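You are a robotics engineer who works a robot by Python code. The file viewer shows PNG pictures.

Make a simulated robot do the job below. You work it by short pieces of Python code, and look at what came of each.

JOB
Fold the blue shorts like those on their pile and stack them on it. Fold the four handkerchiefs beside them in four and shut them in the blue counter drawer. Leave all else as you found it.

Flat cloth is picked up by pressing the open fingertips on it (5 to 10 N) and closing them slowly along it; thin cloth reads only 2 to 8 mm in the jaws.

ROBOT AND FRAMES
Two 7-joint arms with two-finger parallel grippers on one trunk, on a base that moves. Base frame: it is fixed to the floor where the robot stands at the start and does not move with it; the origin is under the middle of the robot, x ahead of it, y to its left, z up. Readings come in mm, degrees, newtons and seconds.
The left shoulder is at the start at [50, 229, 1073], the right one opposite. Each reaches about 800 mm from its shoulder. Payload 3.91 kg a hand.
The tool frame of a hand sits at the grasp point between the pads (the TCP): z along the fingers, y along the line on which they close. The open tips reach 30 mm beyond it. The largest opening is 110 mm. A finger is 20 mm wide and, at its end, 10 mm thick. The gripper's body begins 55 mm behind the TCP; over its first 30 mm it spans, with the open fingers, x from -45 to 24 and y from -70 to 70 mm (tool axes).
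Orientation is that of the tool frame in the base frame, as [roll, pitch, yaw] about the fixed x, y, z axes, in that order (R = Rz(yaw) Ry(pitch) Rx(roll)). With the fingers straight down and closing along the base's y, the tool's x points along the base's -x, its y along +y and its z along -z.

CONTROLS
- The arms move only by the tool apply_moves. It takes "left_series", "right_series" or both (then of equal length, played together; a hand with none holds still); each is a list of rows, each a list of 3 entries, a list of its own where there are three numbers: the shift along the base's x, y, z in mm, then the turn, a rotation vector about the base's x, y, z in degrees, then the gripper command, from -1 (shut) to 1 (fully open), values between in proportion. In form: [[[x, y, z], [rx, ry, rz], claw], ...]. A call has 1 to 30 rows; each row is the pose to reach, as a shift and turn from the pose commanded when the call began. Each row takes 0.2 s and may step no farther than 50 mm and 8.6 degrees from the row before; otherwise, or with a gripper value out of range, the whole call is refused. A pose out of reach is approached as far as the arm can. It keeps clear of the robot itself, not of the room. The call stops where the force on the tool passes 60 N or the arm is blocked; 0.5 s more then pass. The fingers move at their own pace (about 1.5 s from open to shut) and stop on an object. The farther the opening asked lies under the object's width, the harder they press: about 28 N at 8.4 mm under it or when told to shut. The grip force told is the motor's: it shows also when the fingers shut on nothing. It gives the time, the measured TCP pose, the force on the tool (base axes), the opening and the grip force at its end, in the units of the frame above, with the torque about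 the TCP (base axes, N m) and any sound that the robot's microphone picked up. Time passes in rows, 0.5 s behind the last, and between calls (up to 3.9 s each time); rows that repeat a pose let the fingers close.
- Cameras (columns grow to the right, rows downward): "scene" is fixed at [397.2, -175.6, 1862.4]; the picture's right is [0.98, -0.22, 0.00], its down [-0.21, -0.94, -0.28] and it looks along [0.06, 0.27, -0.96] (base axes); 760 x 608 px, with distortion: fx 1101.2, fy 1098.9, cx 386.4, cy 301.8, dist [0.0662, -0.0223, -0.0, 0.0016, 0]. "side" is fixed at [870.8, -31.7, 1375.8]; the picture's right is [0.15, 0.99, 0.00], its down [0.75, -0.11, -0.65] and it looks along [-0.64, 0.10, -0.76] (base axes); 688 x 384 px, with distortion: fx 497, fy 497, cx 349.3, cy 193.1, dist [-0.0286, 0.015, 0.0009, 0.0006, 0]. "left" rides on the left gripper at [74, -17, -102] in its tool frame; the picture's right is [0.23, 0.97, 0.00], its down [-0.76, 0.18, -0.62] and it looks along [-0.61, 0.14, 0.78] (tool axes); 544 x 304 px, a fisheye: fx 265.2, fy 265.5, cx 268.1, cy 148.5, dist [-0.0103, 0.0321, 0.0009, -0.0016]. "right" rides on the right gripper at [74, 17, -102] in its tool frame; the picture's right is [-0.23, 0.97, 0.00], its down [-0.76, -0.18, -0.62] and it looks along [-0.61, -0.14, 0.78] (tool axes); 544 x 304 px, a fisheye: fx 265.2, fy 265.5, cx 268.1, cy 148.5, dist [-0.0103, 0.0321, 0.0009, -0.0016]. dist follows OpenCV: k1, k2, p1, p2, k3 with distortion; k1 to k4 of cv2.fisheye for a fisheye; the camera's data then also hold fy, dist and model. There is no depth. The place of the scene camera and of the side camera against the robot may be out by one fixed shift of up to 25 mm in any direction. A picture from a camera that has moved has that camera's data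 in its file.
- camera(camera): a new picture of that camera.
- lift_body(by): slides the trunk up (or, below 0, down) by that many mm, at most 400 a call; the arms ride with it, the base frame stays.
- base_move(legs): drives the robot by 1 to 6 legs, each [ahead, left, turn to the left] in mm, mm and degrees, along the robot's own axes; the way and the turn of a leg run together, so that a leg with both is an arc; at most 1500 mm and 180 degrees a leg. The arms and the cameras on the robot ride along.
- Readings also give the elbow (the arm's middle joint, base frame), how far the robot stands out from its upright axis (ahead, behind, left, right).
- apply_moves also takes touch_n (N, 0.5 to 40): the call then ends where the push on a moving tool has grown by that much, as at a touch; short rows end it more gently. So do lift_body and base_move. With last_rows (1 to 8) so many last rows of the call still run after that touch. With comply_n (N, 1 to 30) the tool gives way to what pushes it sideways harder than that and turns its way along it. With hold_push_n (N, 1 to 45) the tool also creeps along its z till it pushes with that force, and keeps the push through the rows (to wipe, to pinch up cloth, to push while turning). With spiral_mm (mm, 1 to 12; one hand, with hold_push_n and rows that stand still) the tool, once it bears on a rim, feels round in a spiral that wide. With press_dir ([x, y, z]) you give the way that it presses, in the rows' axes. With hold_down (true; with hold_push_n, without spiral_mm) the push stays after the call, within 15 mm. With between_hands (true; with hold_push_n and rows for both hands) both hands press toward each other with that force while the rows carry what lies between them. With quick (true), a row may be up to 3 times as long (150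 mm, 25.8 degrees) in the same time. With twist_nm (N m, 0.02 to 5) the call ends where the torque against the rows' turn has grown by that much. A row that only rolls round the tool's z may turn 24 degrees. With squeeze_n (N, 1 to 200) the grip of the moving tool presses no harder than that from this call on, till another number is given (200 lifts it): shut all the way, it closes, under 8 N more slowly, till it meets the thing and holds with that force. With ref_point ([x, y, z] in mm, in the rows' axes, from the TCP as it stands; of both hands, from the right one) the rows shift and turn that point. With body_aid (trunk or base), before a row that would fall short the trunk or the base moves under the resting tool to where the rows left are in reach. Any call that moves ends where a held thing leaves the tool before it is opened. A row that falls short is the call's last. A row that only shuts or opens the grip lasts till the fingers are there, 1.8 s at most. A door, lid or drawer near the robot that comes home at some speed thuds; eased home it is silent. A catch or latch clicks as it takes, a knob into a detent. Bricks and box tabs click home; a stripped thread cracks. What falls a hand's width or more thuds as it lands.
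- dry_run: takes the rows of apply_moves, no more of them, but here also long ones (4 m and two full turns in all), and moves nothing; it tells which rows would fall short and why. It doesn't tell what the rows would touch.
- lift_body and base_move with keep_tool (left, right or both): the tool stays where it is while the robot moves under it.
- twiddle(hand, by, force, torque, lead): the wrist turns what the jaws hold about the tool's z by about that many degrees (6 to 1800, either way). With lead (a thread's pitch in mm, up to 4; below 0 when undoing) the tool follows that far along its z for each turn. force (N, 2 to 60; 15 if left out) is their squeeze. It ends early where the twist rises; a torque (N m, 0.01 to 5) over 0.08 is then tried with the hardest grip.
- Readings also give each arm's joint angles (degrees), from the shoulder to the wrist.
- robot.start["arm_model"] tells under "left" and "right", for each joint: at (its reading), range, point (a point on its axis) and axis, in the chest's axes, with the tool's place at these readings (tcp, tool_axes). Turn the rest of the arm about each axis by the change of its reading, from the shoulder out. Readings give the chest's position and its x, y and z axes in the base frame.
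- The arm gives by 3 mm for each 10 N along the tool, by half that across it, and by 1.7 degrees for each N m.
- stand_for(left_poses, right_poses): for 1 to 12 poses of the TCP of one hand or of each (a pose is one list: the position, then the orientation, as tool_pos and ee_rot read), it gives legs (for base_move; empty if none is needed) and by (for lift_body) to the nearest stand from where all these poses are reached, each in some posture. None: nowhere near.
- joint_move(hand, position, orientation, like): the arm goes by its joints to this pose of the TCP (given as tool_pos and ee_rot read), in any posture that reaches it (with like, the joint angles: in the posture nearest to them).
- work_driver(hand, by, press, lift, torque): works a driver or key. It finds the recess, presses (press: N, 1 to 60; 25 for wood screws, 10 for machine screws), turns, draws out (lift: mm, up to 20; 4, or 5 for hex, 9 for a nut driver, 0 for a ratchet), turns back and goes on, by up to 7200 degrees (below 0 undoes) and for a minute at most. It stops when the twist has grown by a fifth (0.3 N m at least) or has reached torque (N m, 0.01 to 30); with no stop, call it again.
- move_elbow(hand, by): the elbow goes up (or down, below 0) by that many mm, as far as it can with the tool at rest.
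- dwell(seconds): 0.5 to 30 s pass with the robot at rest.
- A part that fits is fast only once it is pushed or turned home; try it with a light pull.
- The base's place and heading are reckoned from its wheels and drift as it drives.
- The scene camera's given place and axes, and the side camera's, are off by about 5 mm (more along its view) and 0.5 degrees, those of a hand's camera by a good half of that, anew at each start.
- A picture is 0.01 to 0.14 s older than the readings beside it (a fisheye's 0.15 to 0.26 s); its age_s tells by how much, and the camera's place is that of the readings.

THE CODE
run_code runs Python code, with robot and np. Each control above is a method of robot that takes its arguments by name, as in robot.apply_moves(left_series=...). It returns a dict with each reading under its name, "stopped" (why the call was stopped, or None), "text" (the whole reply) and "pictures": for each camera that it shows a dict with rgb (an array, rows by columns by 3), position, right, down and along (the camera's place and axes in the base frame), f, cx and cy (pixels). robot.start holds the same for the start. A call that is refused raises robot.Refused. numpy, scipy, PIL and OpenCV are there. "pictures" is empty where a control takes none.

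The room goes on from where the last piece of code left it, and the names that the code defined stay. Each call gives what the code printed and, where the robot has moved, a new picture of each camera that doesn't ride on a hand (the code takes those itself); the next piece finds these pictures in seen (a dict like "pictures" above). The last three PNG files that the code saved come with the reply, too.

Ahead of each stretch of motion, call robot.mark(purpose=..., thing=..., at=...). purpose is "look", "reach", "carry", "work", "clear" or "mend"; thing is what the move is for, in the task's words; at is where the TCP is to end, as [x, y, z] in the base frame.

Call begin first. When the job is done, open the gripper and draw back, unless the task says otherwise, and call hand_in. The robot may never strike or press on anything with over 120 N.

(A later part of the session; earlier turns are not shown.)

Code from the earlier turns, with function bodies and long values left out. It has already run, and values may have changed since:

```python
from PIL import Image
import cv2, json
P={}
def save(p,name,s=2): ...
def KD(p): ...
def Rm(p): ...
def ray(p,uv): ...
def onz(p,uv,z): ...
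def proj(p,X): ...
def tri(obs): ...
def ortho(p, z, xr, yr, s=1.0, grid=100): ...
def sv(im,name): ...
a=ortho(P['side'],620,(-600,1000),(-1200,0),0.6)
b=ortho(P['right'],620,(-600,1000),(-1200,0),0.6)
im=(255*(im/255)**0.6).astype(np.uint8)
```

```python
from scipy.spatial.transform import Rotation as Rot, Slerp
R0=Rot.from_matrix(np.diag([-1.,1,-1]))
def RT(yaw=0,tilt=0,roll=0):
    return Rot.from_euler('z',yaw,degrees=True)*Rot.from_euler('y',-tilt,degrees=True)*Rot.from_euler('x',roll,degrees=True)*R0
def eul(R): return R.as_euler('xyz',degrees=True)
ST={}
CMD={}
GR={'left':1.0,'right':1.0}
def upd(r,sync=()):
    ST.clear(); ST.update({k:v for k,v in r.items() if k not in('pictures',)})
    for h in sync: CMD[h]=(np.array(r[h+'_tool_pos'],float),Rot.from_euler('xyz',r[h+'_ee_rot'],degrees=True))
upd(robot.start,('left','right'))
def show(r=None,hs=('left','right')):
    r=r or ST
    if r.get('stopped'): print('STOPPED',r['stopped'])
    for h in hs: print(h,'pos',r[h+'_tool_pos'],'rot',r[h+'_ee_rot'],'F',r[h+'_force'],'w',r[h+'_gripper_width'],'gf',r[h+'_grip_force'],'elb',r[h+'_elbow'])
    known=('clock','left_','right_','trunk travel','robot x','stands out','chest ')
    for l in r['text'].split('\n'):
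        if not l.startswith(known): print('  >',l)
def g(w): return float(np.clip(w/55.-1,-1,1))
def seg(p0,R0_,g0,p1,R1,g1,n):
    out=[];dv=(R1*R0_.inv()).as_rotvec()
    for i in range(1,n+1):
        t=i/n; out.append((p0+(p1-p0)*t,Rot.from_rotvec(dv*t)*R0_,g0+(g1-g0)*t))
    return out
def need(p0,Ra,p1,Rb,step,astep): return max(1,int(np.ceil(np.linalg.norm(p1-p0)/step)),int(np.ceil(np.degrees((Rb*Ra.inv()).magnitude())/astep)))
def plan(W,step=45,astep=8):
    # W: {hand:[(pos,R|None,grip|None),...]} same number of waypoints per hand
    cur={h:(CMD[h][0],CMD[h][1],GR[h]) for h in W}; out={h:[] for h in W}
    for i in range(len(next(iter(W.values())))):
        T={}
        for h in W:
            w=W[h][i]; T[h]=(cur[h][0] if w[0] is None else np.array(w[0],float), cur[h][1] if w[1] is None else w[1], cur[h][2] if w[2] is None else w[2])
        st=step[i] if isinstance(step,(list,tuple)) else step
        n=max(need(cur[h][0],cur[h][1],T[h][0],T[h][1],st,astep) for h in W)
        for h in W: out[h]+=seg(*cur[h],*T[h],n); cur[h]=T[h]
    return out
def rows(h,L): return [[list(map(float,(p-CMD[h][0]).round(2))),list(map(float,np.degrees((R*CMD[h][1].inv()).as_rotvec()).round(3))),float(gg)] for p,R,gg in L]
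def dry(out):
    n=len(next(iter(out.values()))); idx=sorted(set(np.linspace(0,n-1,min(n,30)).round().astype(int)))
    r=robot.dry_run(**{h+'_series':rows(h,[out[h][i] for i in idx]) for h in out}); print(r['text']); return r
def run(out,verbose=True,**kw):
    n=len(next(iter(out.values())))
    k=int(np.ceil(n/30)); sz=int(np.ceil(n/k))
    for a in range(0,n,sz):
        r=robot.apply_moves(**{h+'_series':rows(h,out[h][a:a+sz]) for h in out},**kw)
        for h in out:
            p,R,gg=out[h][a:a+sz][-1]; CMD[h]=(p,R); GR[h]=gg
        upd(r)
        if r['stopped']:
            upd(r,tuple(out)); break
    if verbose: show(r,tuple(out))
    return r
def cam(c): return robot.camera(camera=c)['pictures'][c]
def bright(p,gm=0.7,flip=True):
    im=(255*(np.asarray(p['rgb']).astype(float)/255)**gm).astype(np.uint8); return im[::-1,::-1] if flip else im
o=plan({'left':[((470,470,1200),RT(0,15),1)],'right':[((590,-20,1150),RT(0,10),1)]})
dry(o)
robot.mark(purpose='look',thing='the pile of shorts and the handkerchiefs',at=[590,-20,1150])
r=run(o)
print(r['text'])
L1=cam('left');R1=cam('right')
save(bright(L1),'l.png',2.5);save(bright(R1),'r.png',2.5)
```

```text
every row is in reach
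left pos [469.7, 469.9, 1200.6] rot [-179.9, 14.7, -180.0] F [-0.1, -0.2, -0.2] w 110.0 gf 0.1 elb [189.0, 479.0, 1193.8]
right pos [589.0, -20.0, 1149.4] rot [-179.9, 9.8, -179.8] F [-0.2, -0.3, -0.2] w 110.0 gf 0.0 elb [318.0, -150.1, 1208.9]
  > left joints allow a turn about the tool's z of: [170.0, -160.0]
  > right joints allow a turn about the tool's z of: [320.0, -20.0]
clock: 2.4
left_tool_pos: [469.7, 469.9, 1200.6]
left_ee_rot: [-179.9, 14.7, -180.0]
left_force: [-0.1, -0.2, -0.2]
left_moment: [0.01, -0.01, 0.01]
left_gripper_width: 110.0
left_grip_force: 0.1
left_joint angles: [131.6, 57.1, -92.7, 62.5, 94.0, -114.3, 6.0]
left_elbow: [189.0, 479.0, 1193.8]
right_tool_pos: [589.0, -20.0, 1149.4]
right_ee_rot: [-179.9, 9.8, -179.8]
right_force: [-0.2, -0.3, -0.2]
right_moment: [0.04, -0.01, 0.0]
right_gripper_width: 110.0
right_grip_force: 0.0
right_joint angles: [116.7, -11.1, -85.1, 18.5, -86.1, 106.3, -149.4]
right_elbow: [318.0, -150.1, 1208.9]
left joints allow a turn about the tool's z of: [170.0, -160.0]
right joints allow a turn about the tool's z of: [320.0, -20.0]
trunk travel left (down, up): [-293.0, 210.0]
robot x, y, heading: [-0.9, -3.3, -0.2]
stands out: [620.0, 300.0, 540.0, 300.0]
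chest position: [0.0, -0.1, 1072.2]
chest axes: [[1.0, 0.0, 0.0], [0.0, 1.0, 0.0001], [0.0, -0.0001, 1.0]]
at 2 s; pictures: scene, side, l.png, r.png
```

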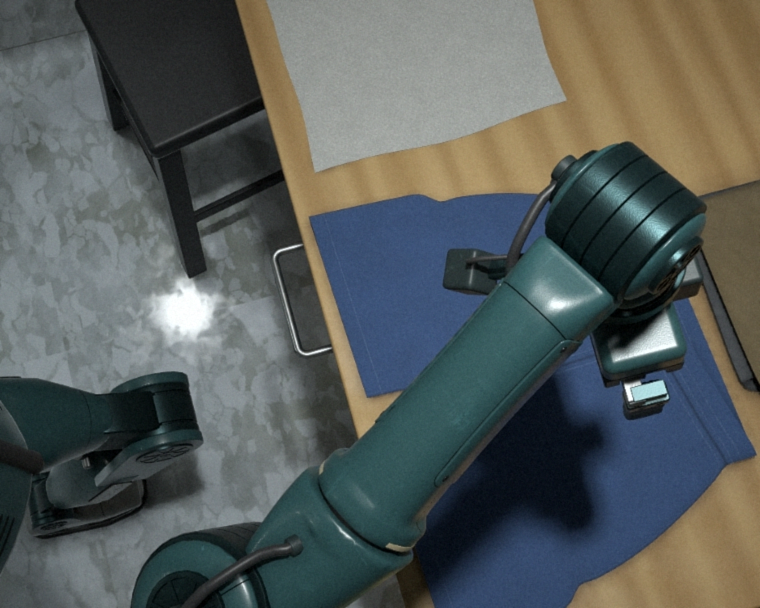

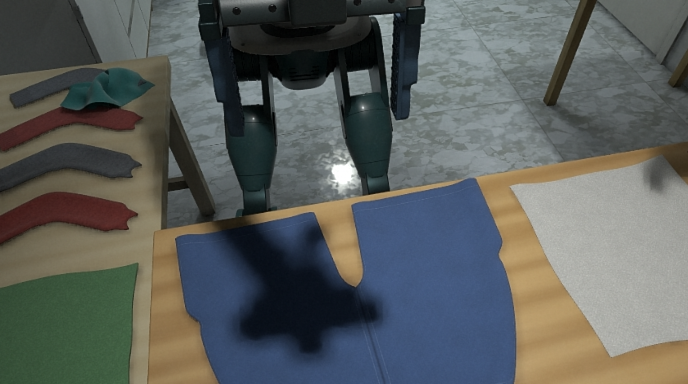

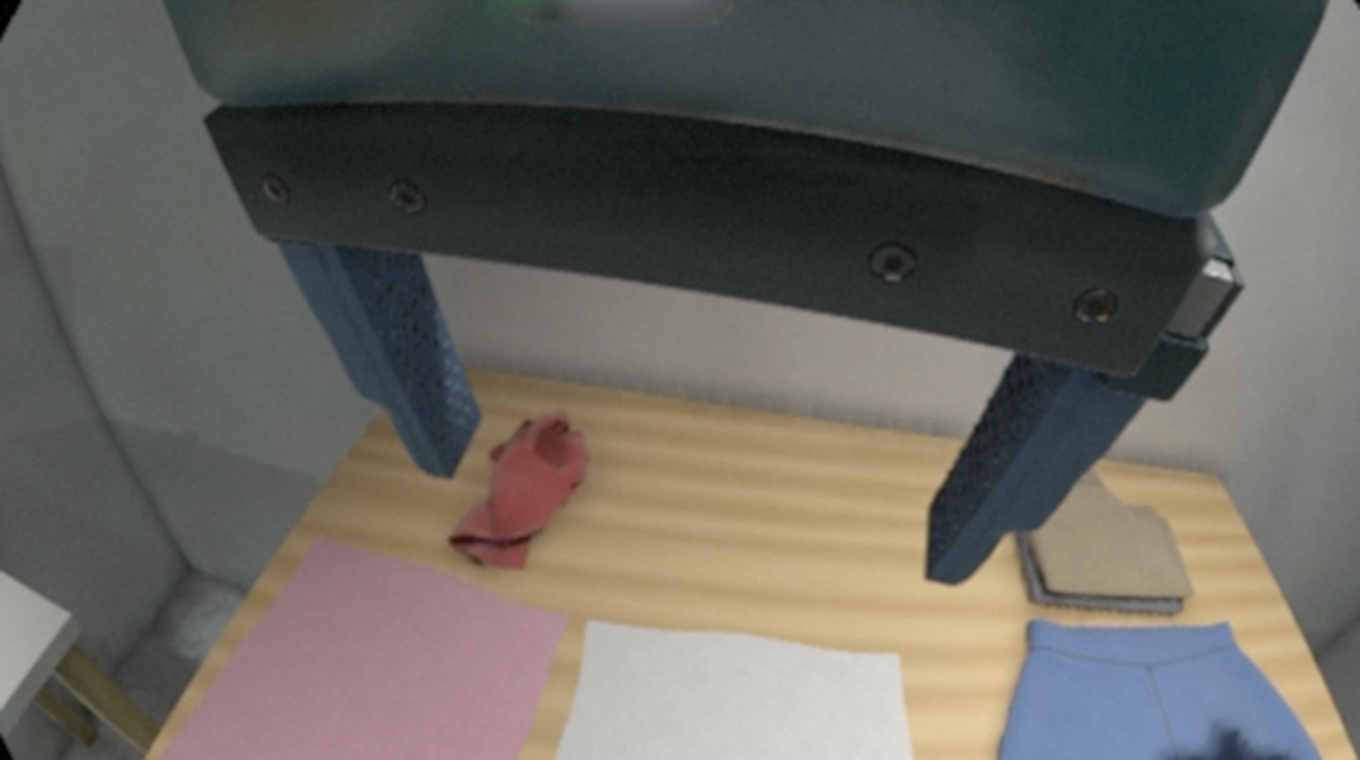

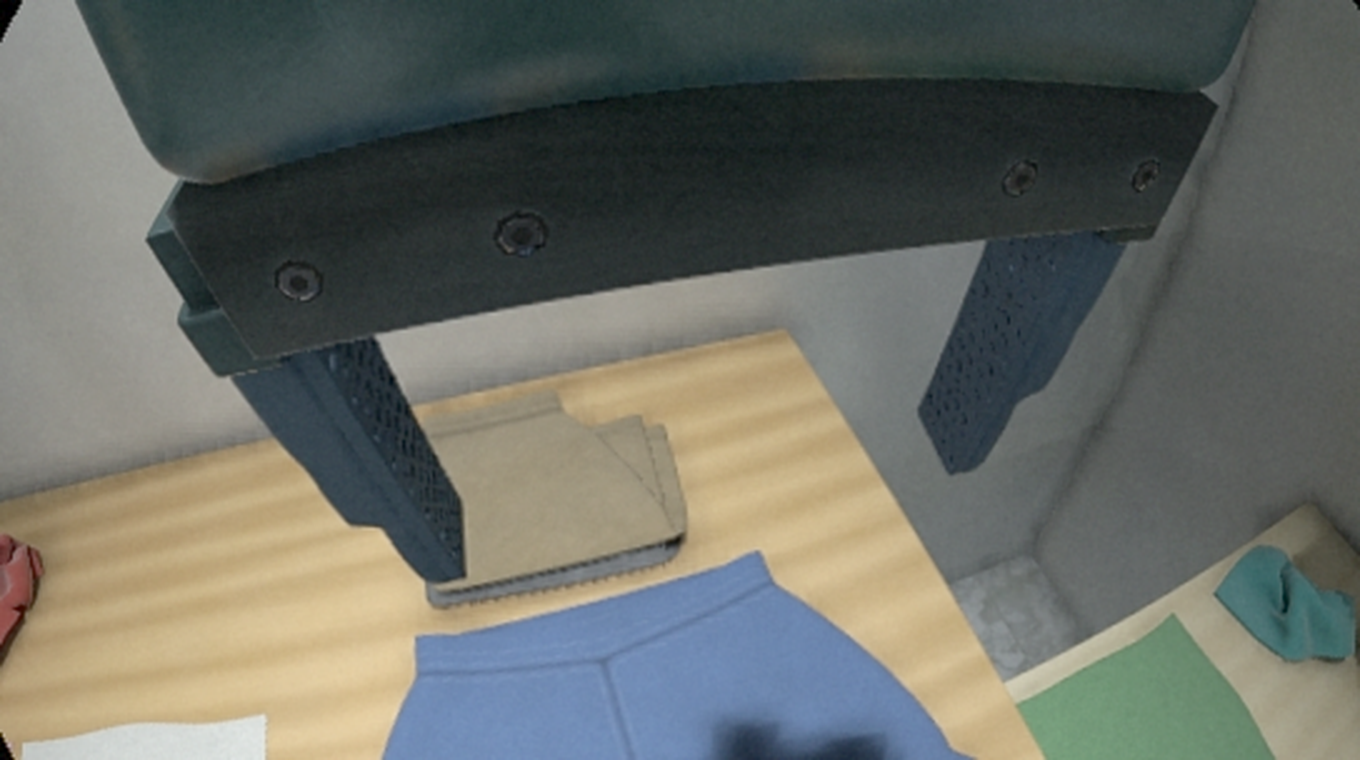

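```python
a=ortho(L1,805,(500,1100),(-300,1000),1.1)
b=ortho(R1,815,(500,1100),(-300,1000),1.1)
sv(np.vstack([a,b]),'a.png')
def zoom(p,u0,v0,u1,v1,s,name,gm=1.0,flip=False):
    im=bright(p,gm,flip)[v0:v1,u0:u1]; save(im,name,s)
# average several frames to cut grain
def camavg(c,n=6):
    ps=[cam(c) for _ in range(n)]; p=dict(ps[-1]); p['rgb']=np.mean([q['rgb'] for q in ps],axis=0).round().astype(np.uint8); return p
L1=camavg('left');R1=camavg('right')
zoom(L1,160,150,260,240,10,'b.png',1.0,True)
zoom(R1,150,140,300,255,8,'c.png',1.0,True)
```

```text
at 2 s; pictures: a.png, b.png, c.png
```

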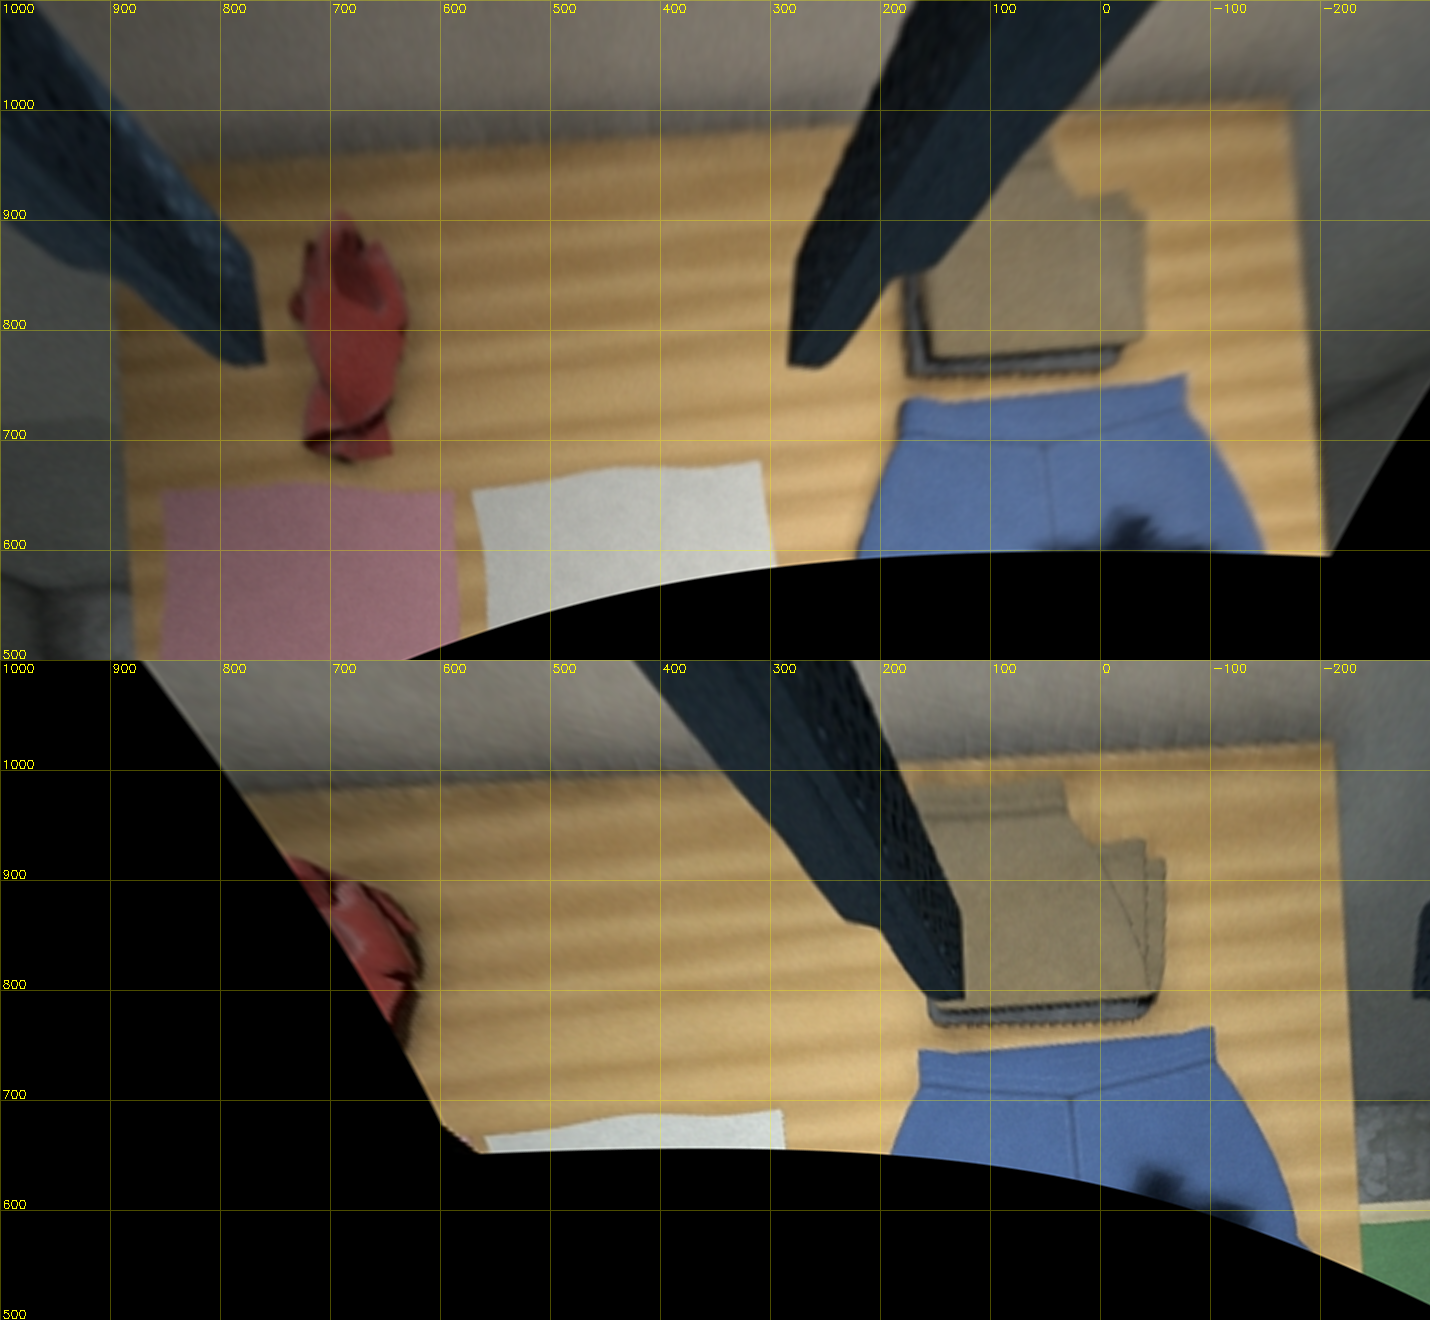

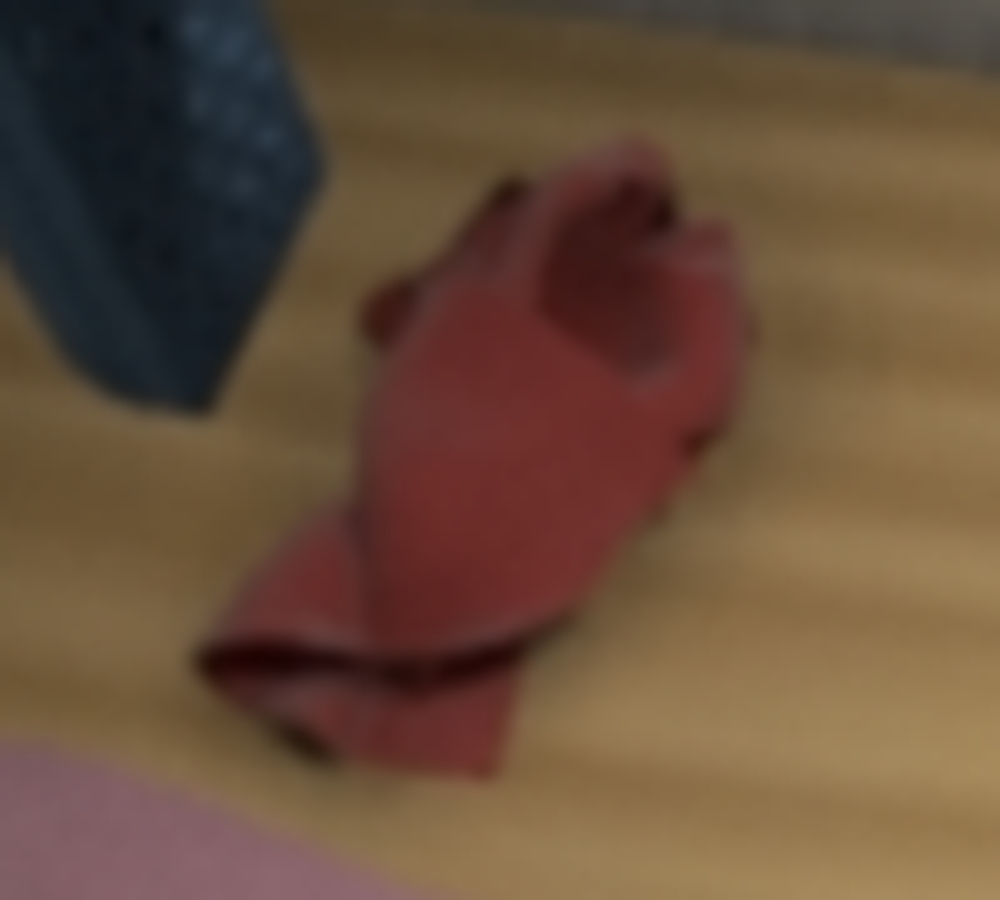

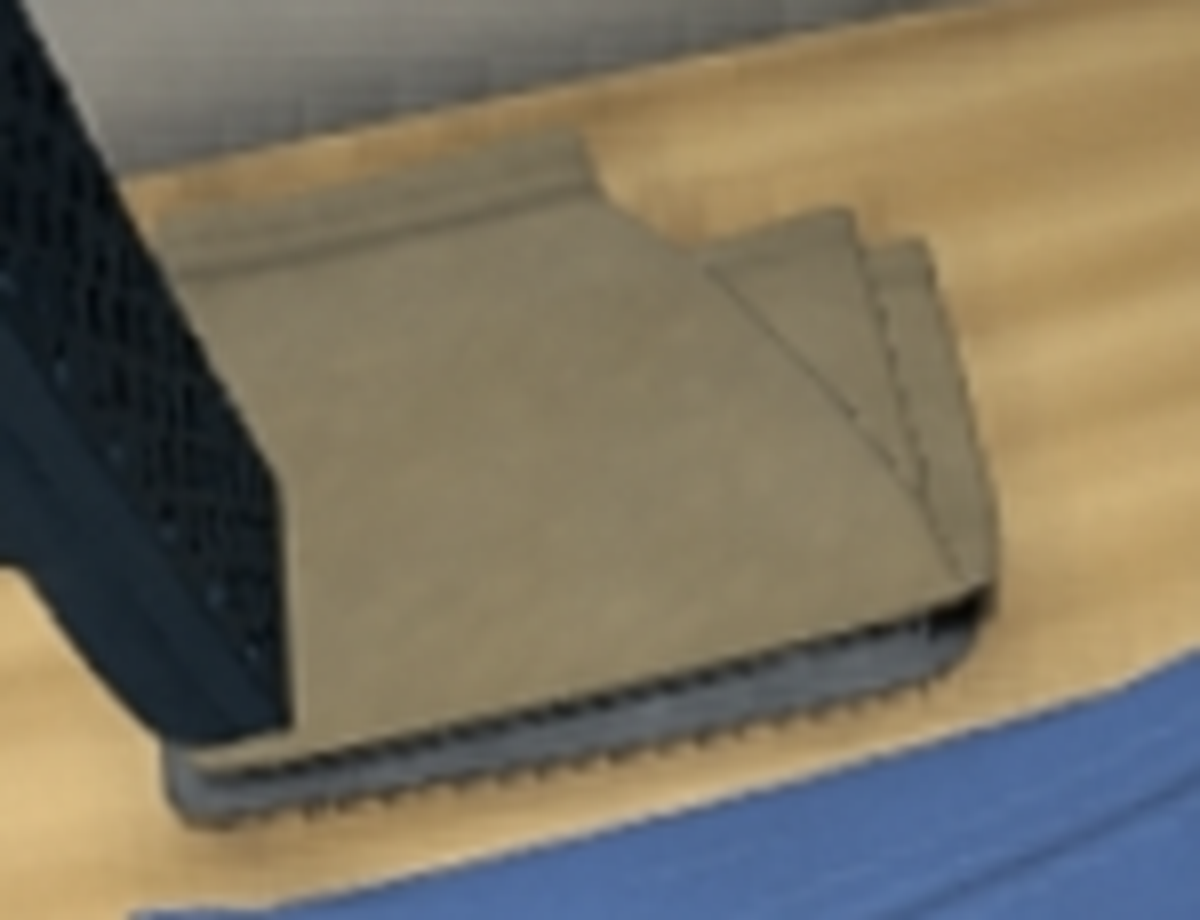

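```python
o=plan({'left':[((400,520,1190),RT(85,12),1)]})
dry(o)
robot.mark(purpose='look',thing='the fourth handkerchief',at=[400,520,1190])
r=run(o)
L2=camavg('left')
save(bright(L2),'l.png',2.5)
sv(ortho(L2,720,(-600,1100),(500,1900),0.7),'a.png')
```

```text
every row is in reach
left pos [399.9, 520.4, 1190.3] rot [-179.7, 11.9, -94.6] F [-0.1, 0.1, -0.1] w 110.0 gf 0.0 elb [129.9, 479.9, 1236.1]
  > left joints allow a turn about the tool's z of: [250.0, -90.0]
at 5 s; pictures: scene, side, l.png, a.png
```

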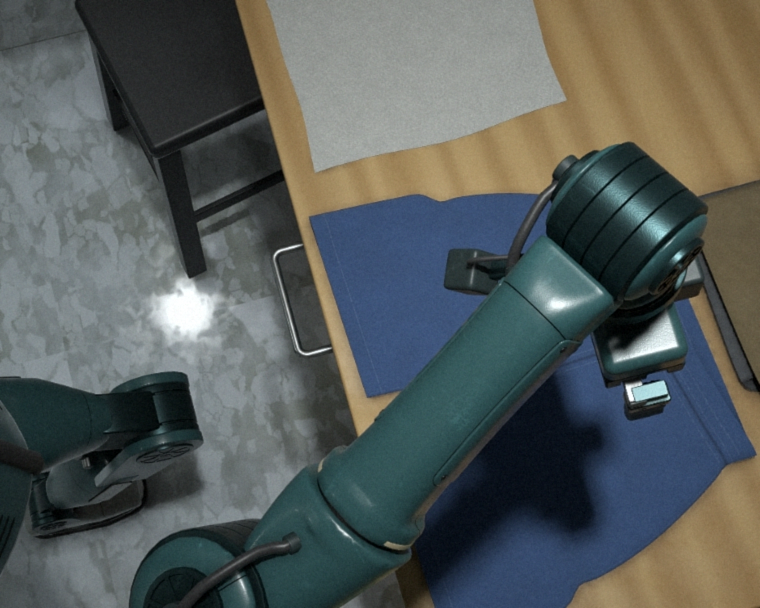

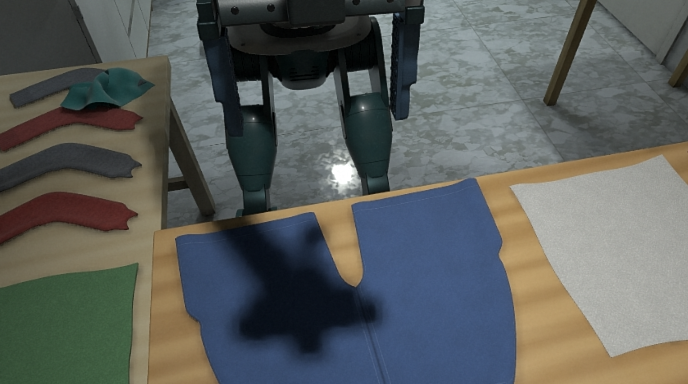

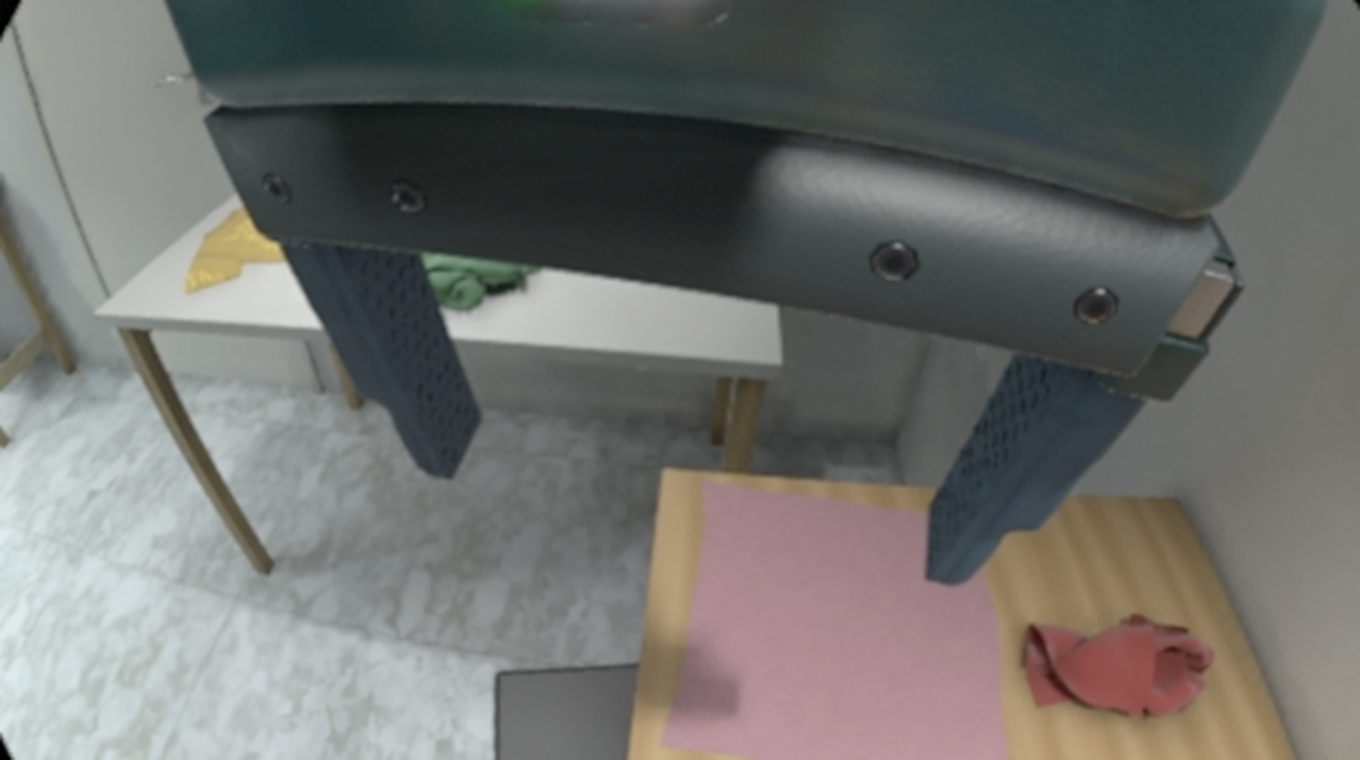

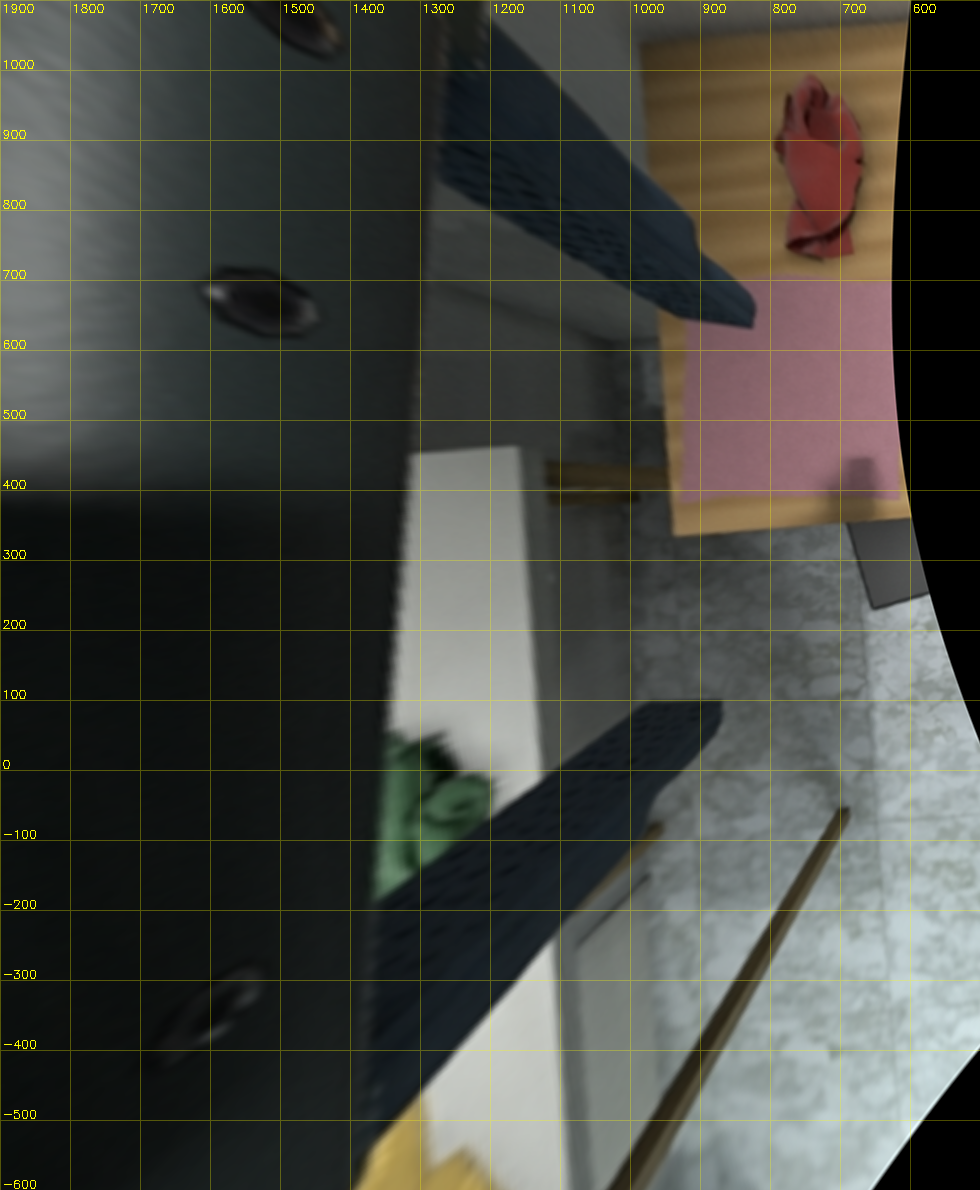

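```python
o=plan({'left':[((400,540,1230),RT(95,32),1)],'right':[((330,-350,1170),RT(-100,3),1)]})
dry(o)
robot.mark(purpose='look',thing='the fourth handkerchief',at=[330,-350,1170])
r=run(o)
L3=camavg('left');R3=camavg('right')
save(bright(L3),'l.png',2.5);save(bright(R3),'r.png',2.5)
sv(ortho(R3,660,(-500,900),(-1400,-200),0.9),'a.png')
```

```text
every row is in reach
left pos [400.3, 540.1, 1229.8] rot [180.0, 32.1, -85.0] F [-0.4, 0.5, -0.2] w 110.0 gf 0.0 elb [136.9, 458.0, 1265.1]
right pos [329.2, -350.1, 1169.5] rot [-179.9, 2.7, 79.9] F [0.0, 0.1, 0.4] w 110.0 gf 0.0 elb [103.9, -491.0, 1231.0]
  > left joints allow a turn about the tool's z of: [260.0, -80.0]
  > right joints allow a turn about the tool's z of: [210.0, -120.0]
at 8 s; pictures: scene, side, l.png, r.png, a.png
```

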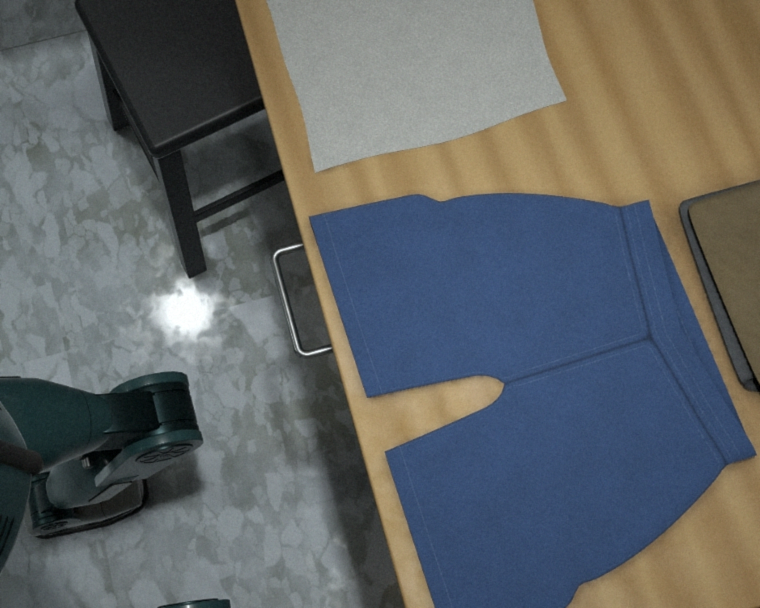

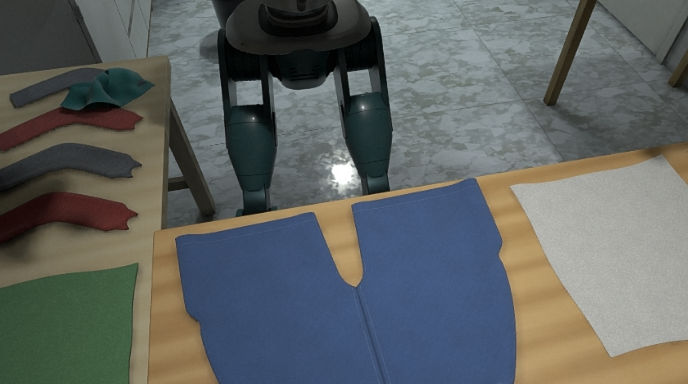

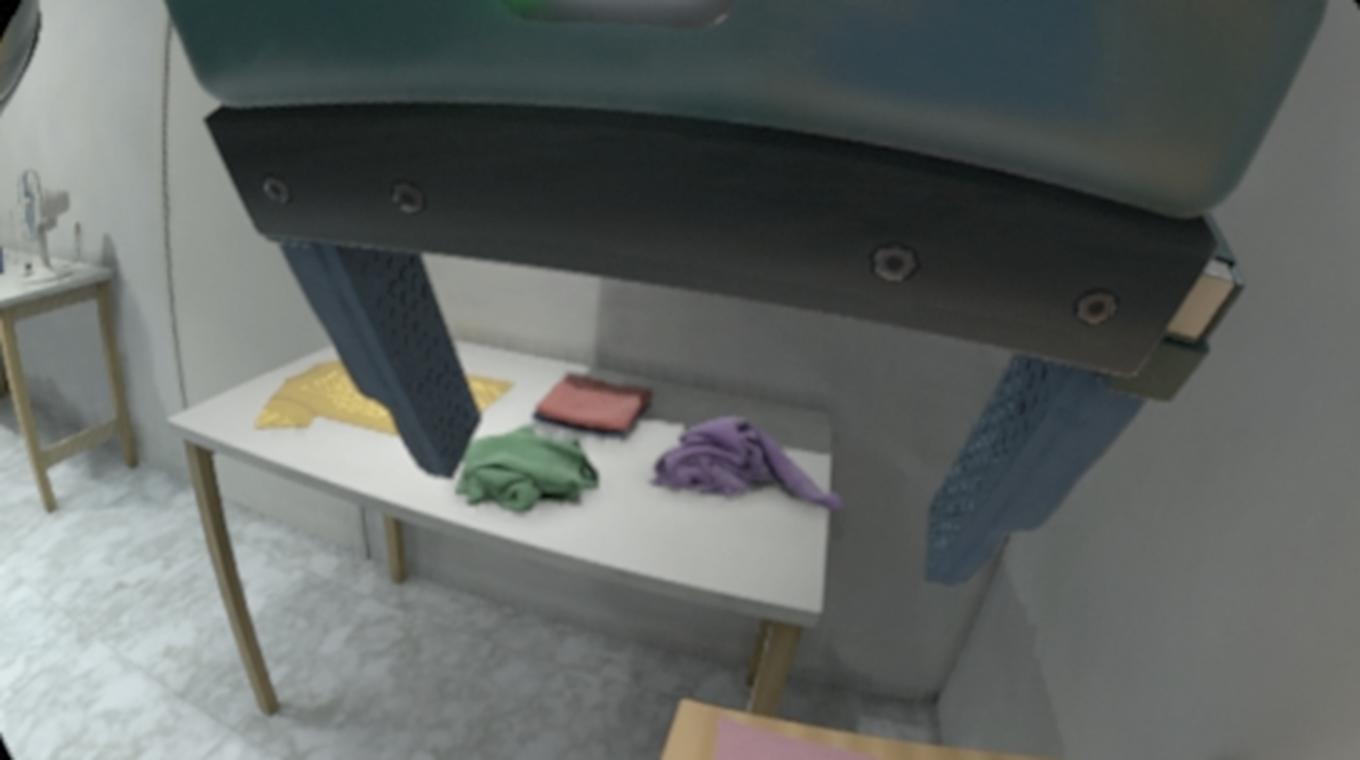

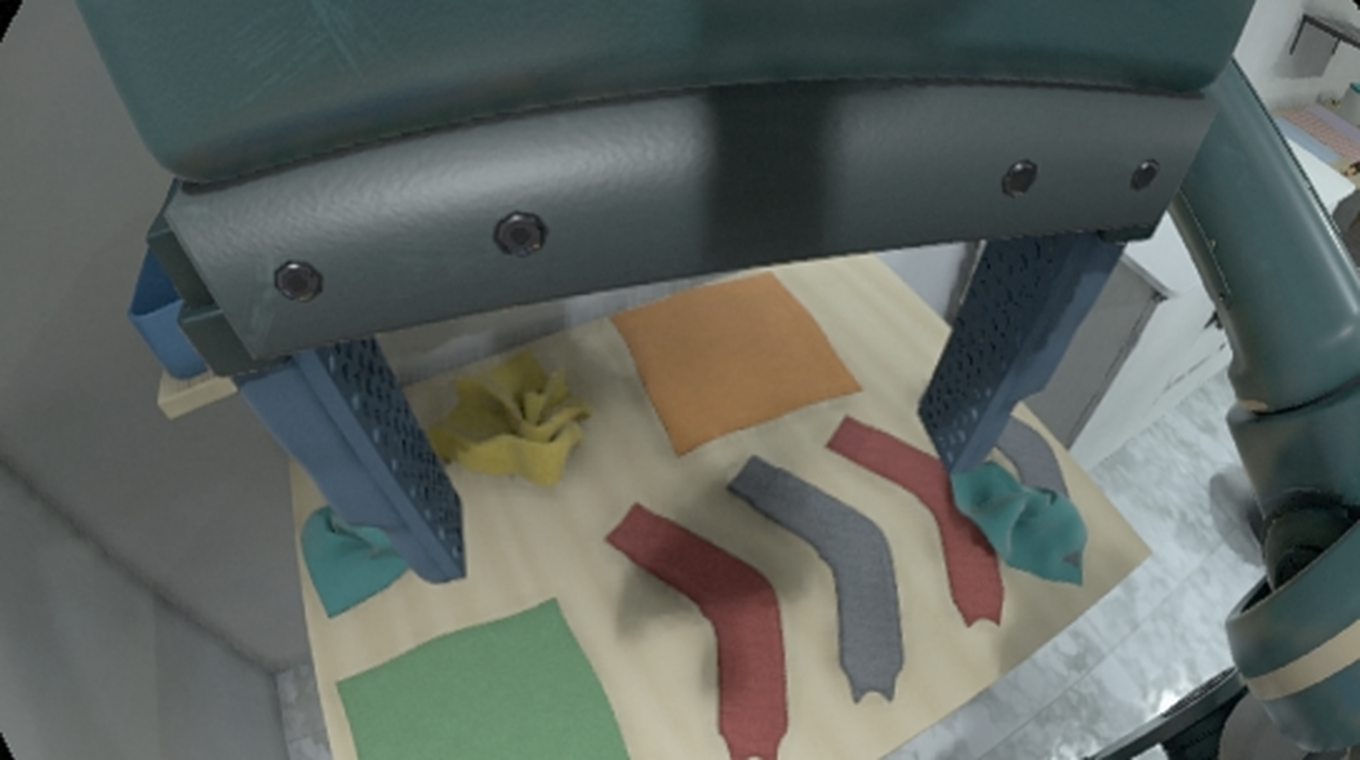

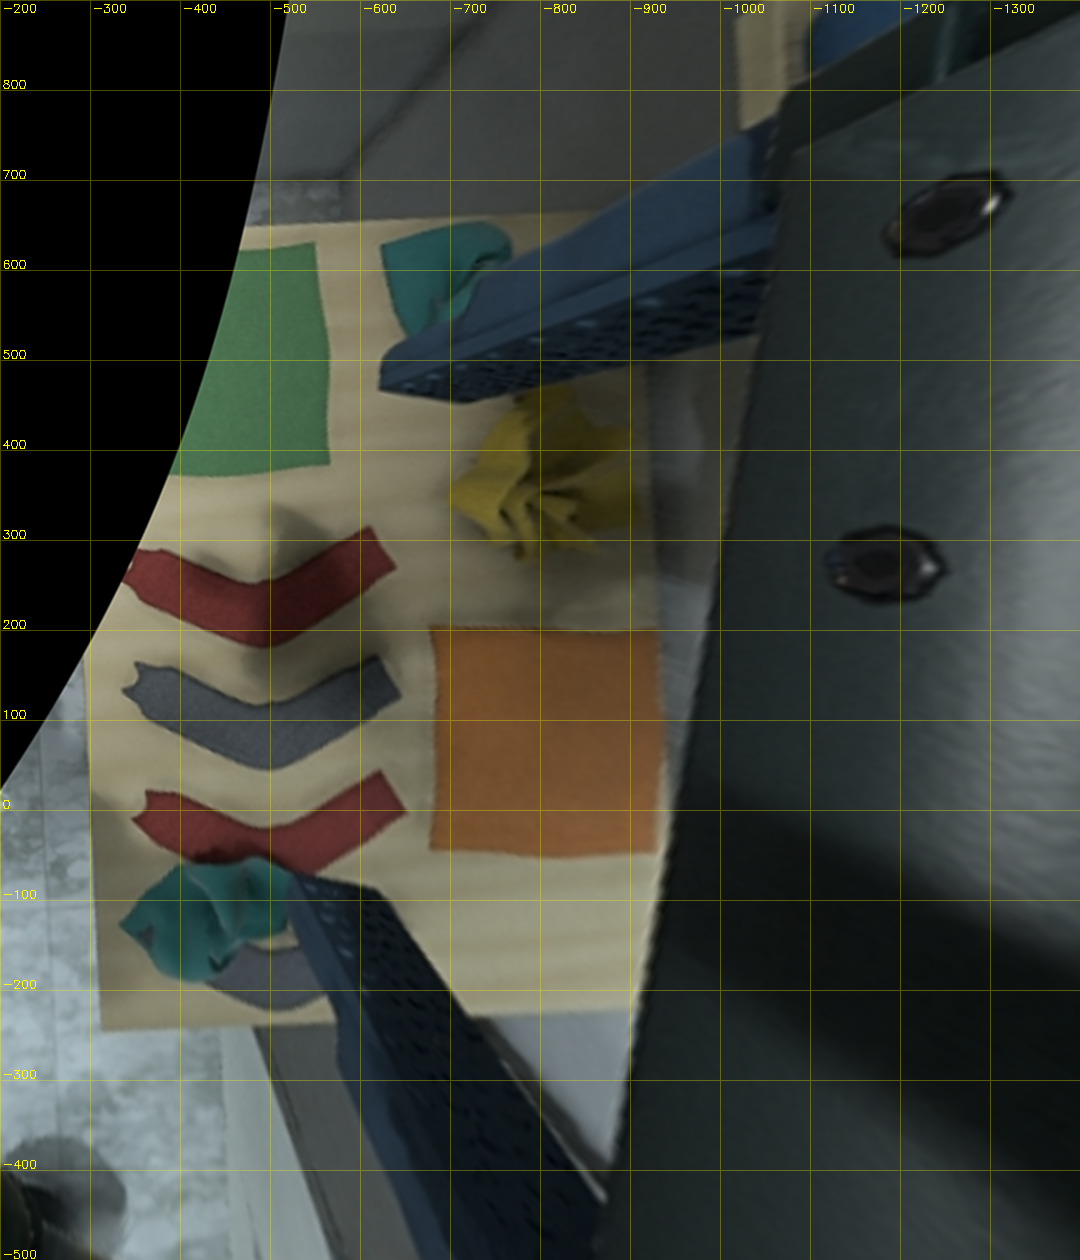

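```python
SC=camavg('scene',12); SD=camavg('side',12)
a=np.asarray(SC['rgb'])[0:200,240:600]; save(a,'a.png',4)
b=np.hstack([np.asarray(SD['rgb'])[200:384,0:200],np.asarray(SD['rgb'])[176:360,488:688]]); save((255*(b/255.)**0.8).astype(np.uint8),'b.png',4)
def unf(uv,s=2.5): return (543-(uv[0]/s-0.5+0.5/s),303-(uv[1]/s-0.5+0.5/s))
print('green far/near corners')
print(tri([(R3,unf((555,598))),(P['right'],(65,88.5))]))
print(tri([(R3,unf((337,682))),(R1,unf((1174,614)))]))
print(tri([(R3,unf((327,616))),(R1,unf((1215,593))),(P['right'],(103,174))]))
save(bright(R3,0.8)[90:304,100:470],'c.png',4)
```

```text
green far/near corners
(array([ 386.9, -555.9,  677.3]), [3.2, 3.2])
(array([ 630.4, -548.7,  662.9]), [2.5, 2.5])
(array([ 629.7, -624.4,  663.4]), [1.5, 1.4, 1.2])
at 8 s; pictures: a.png, b.png, c.png
```

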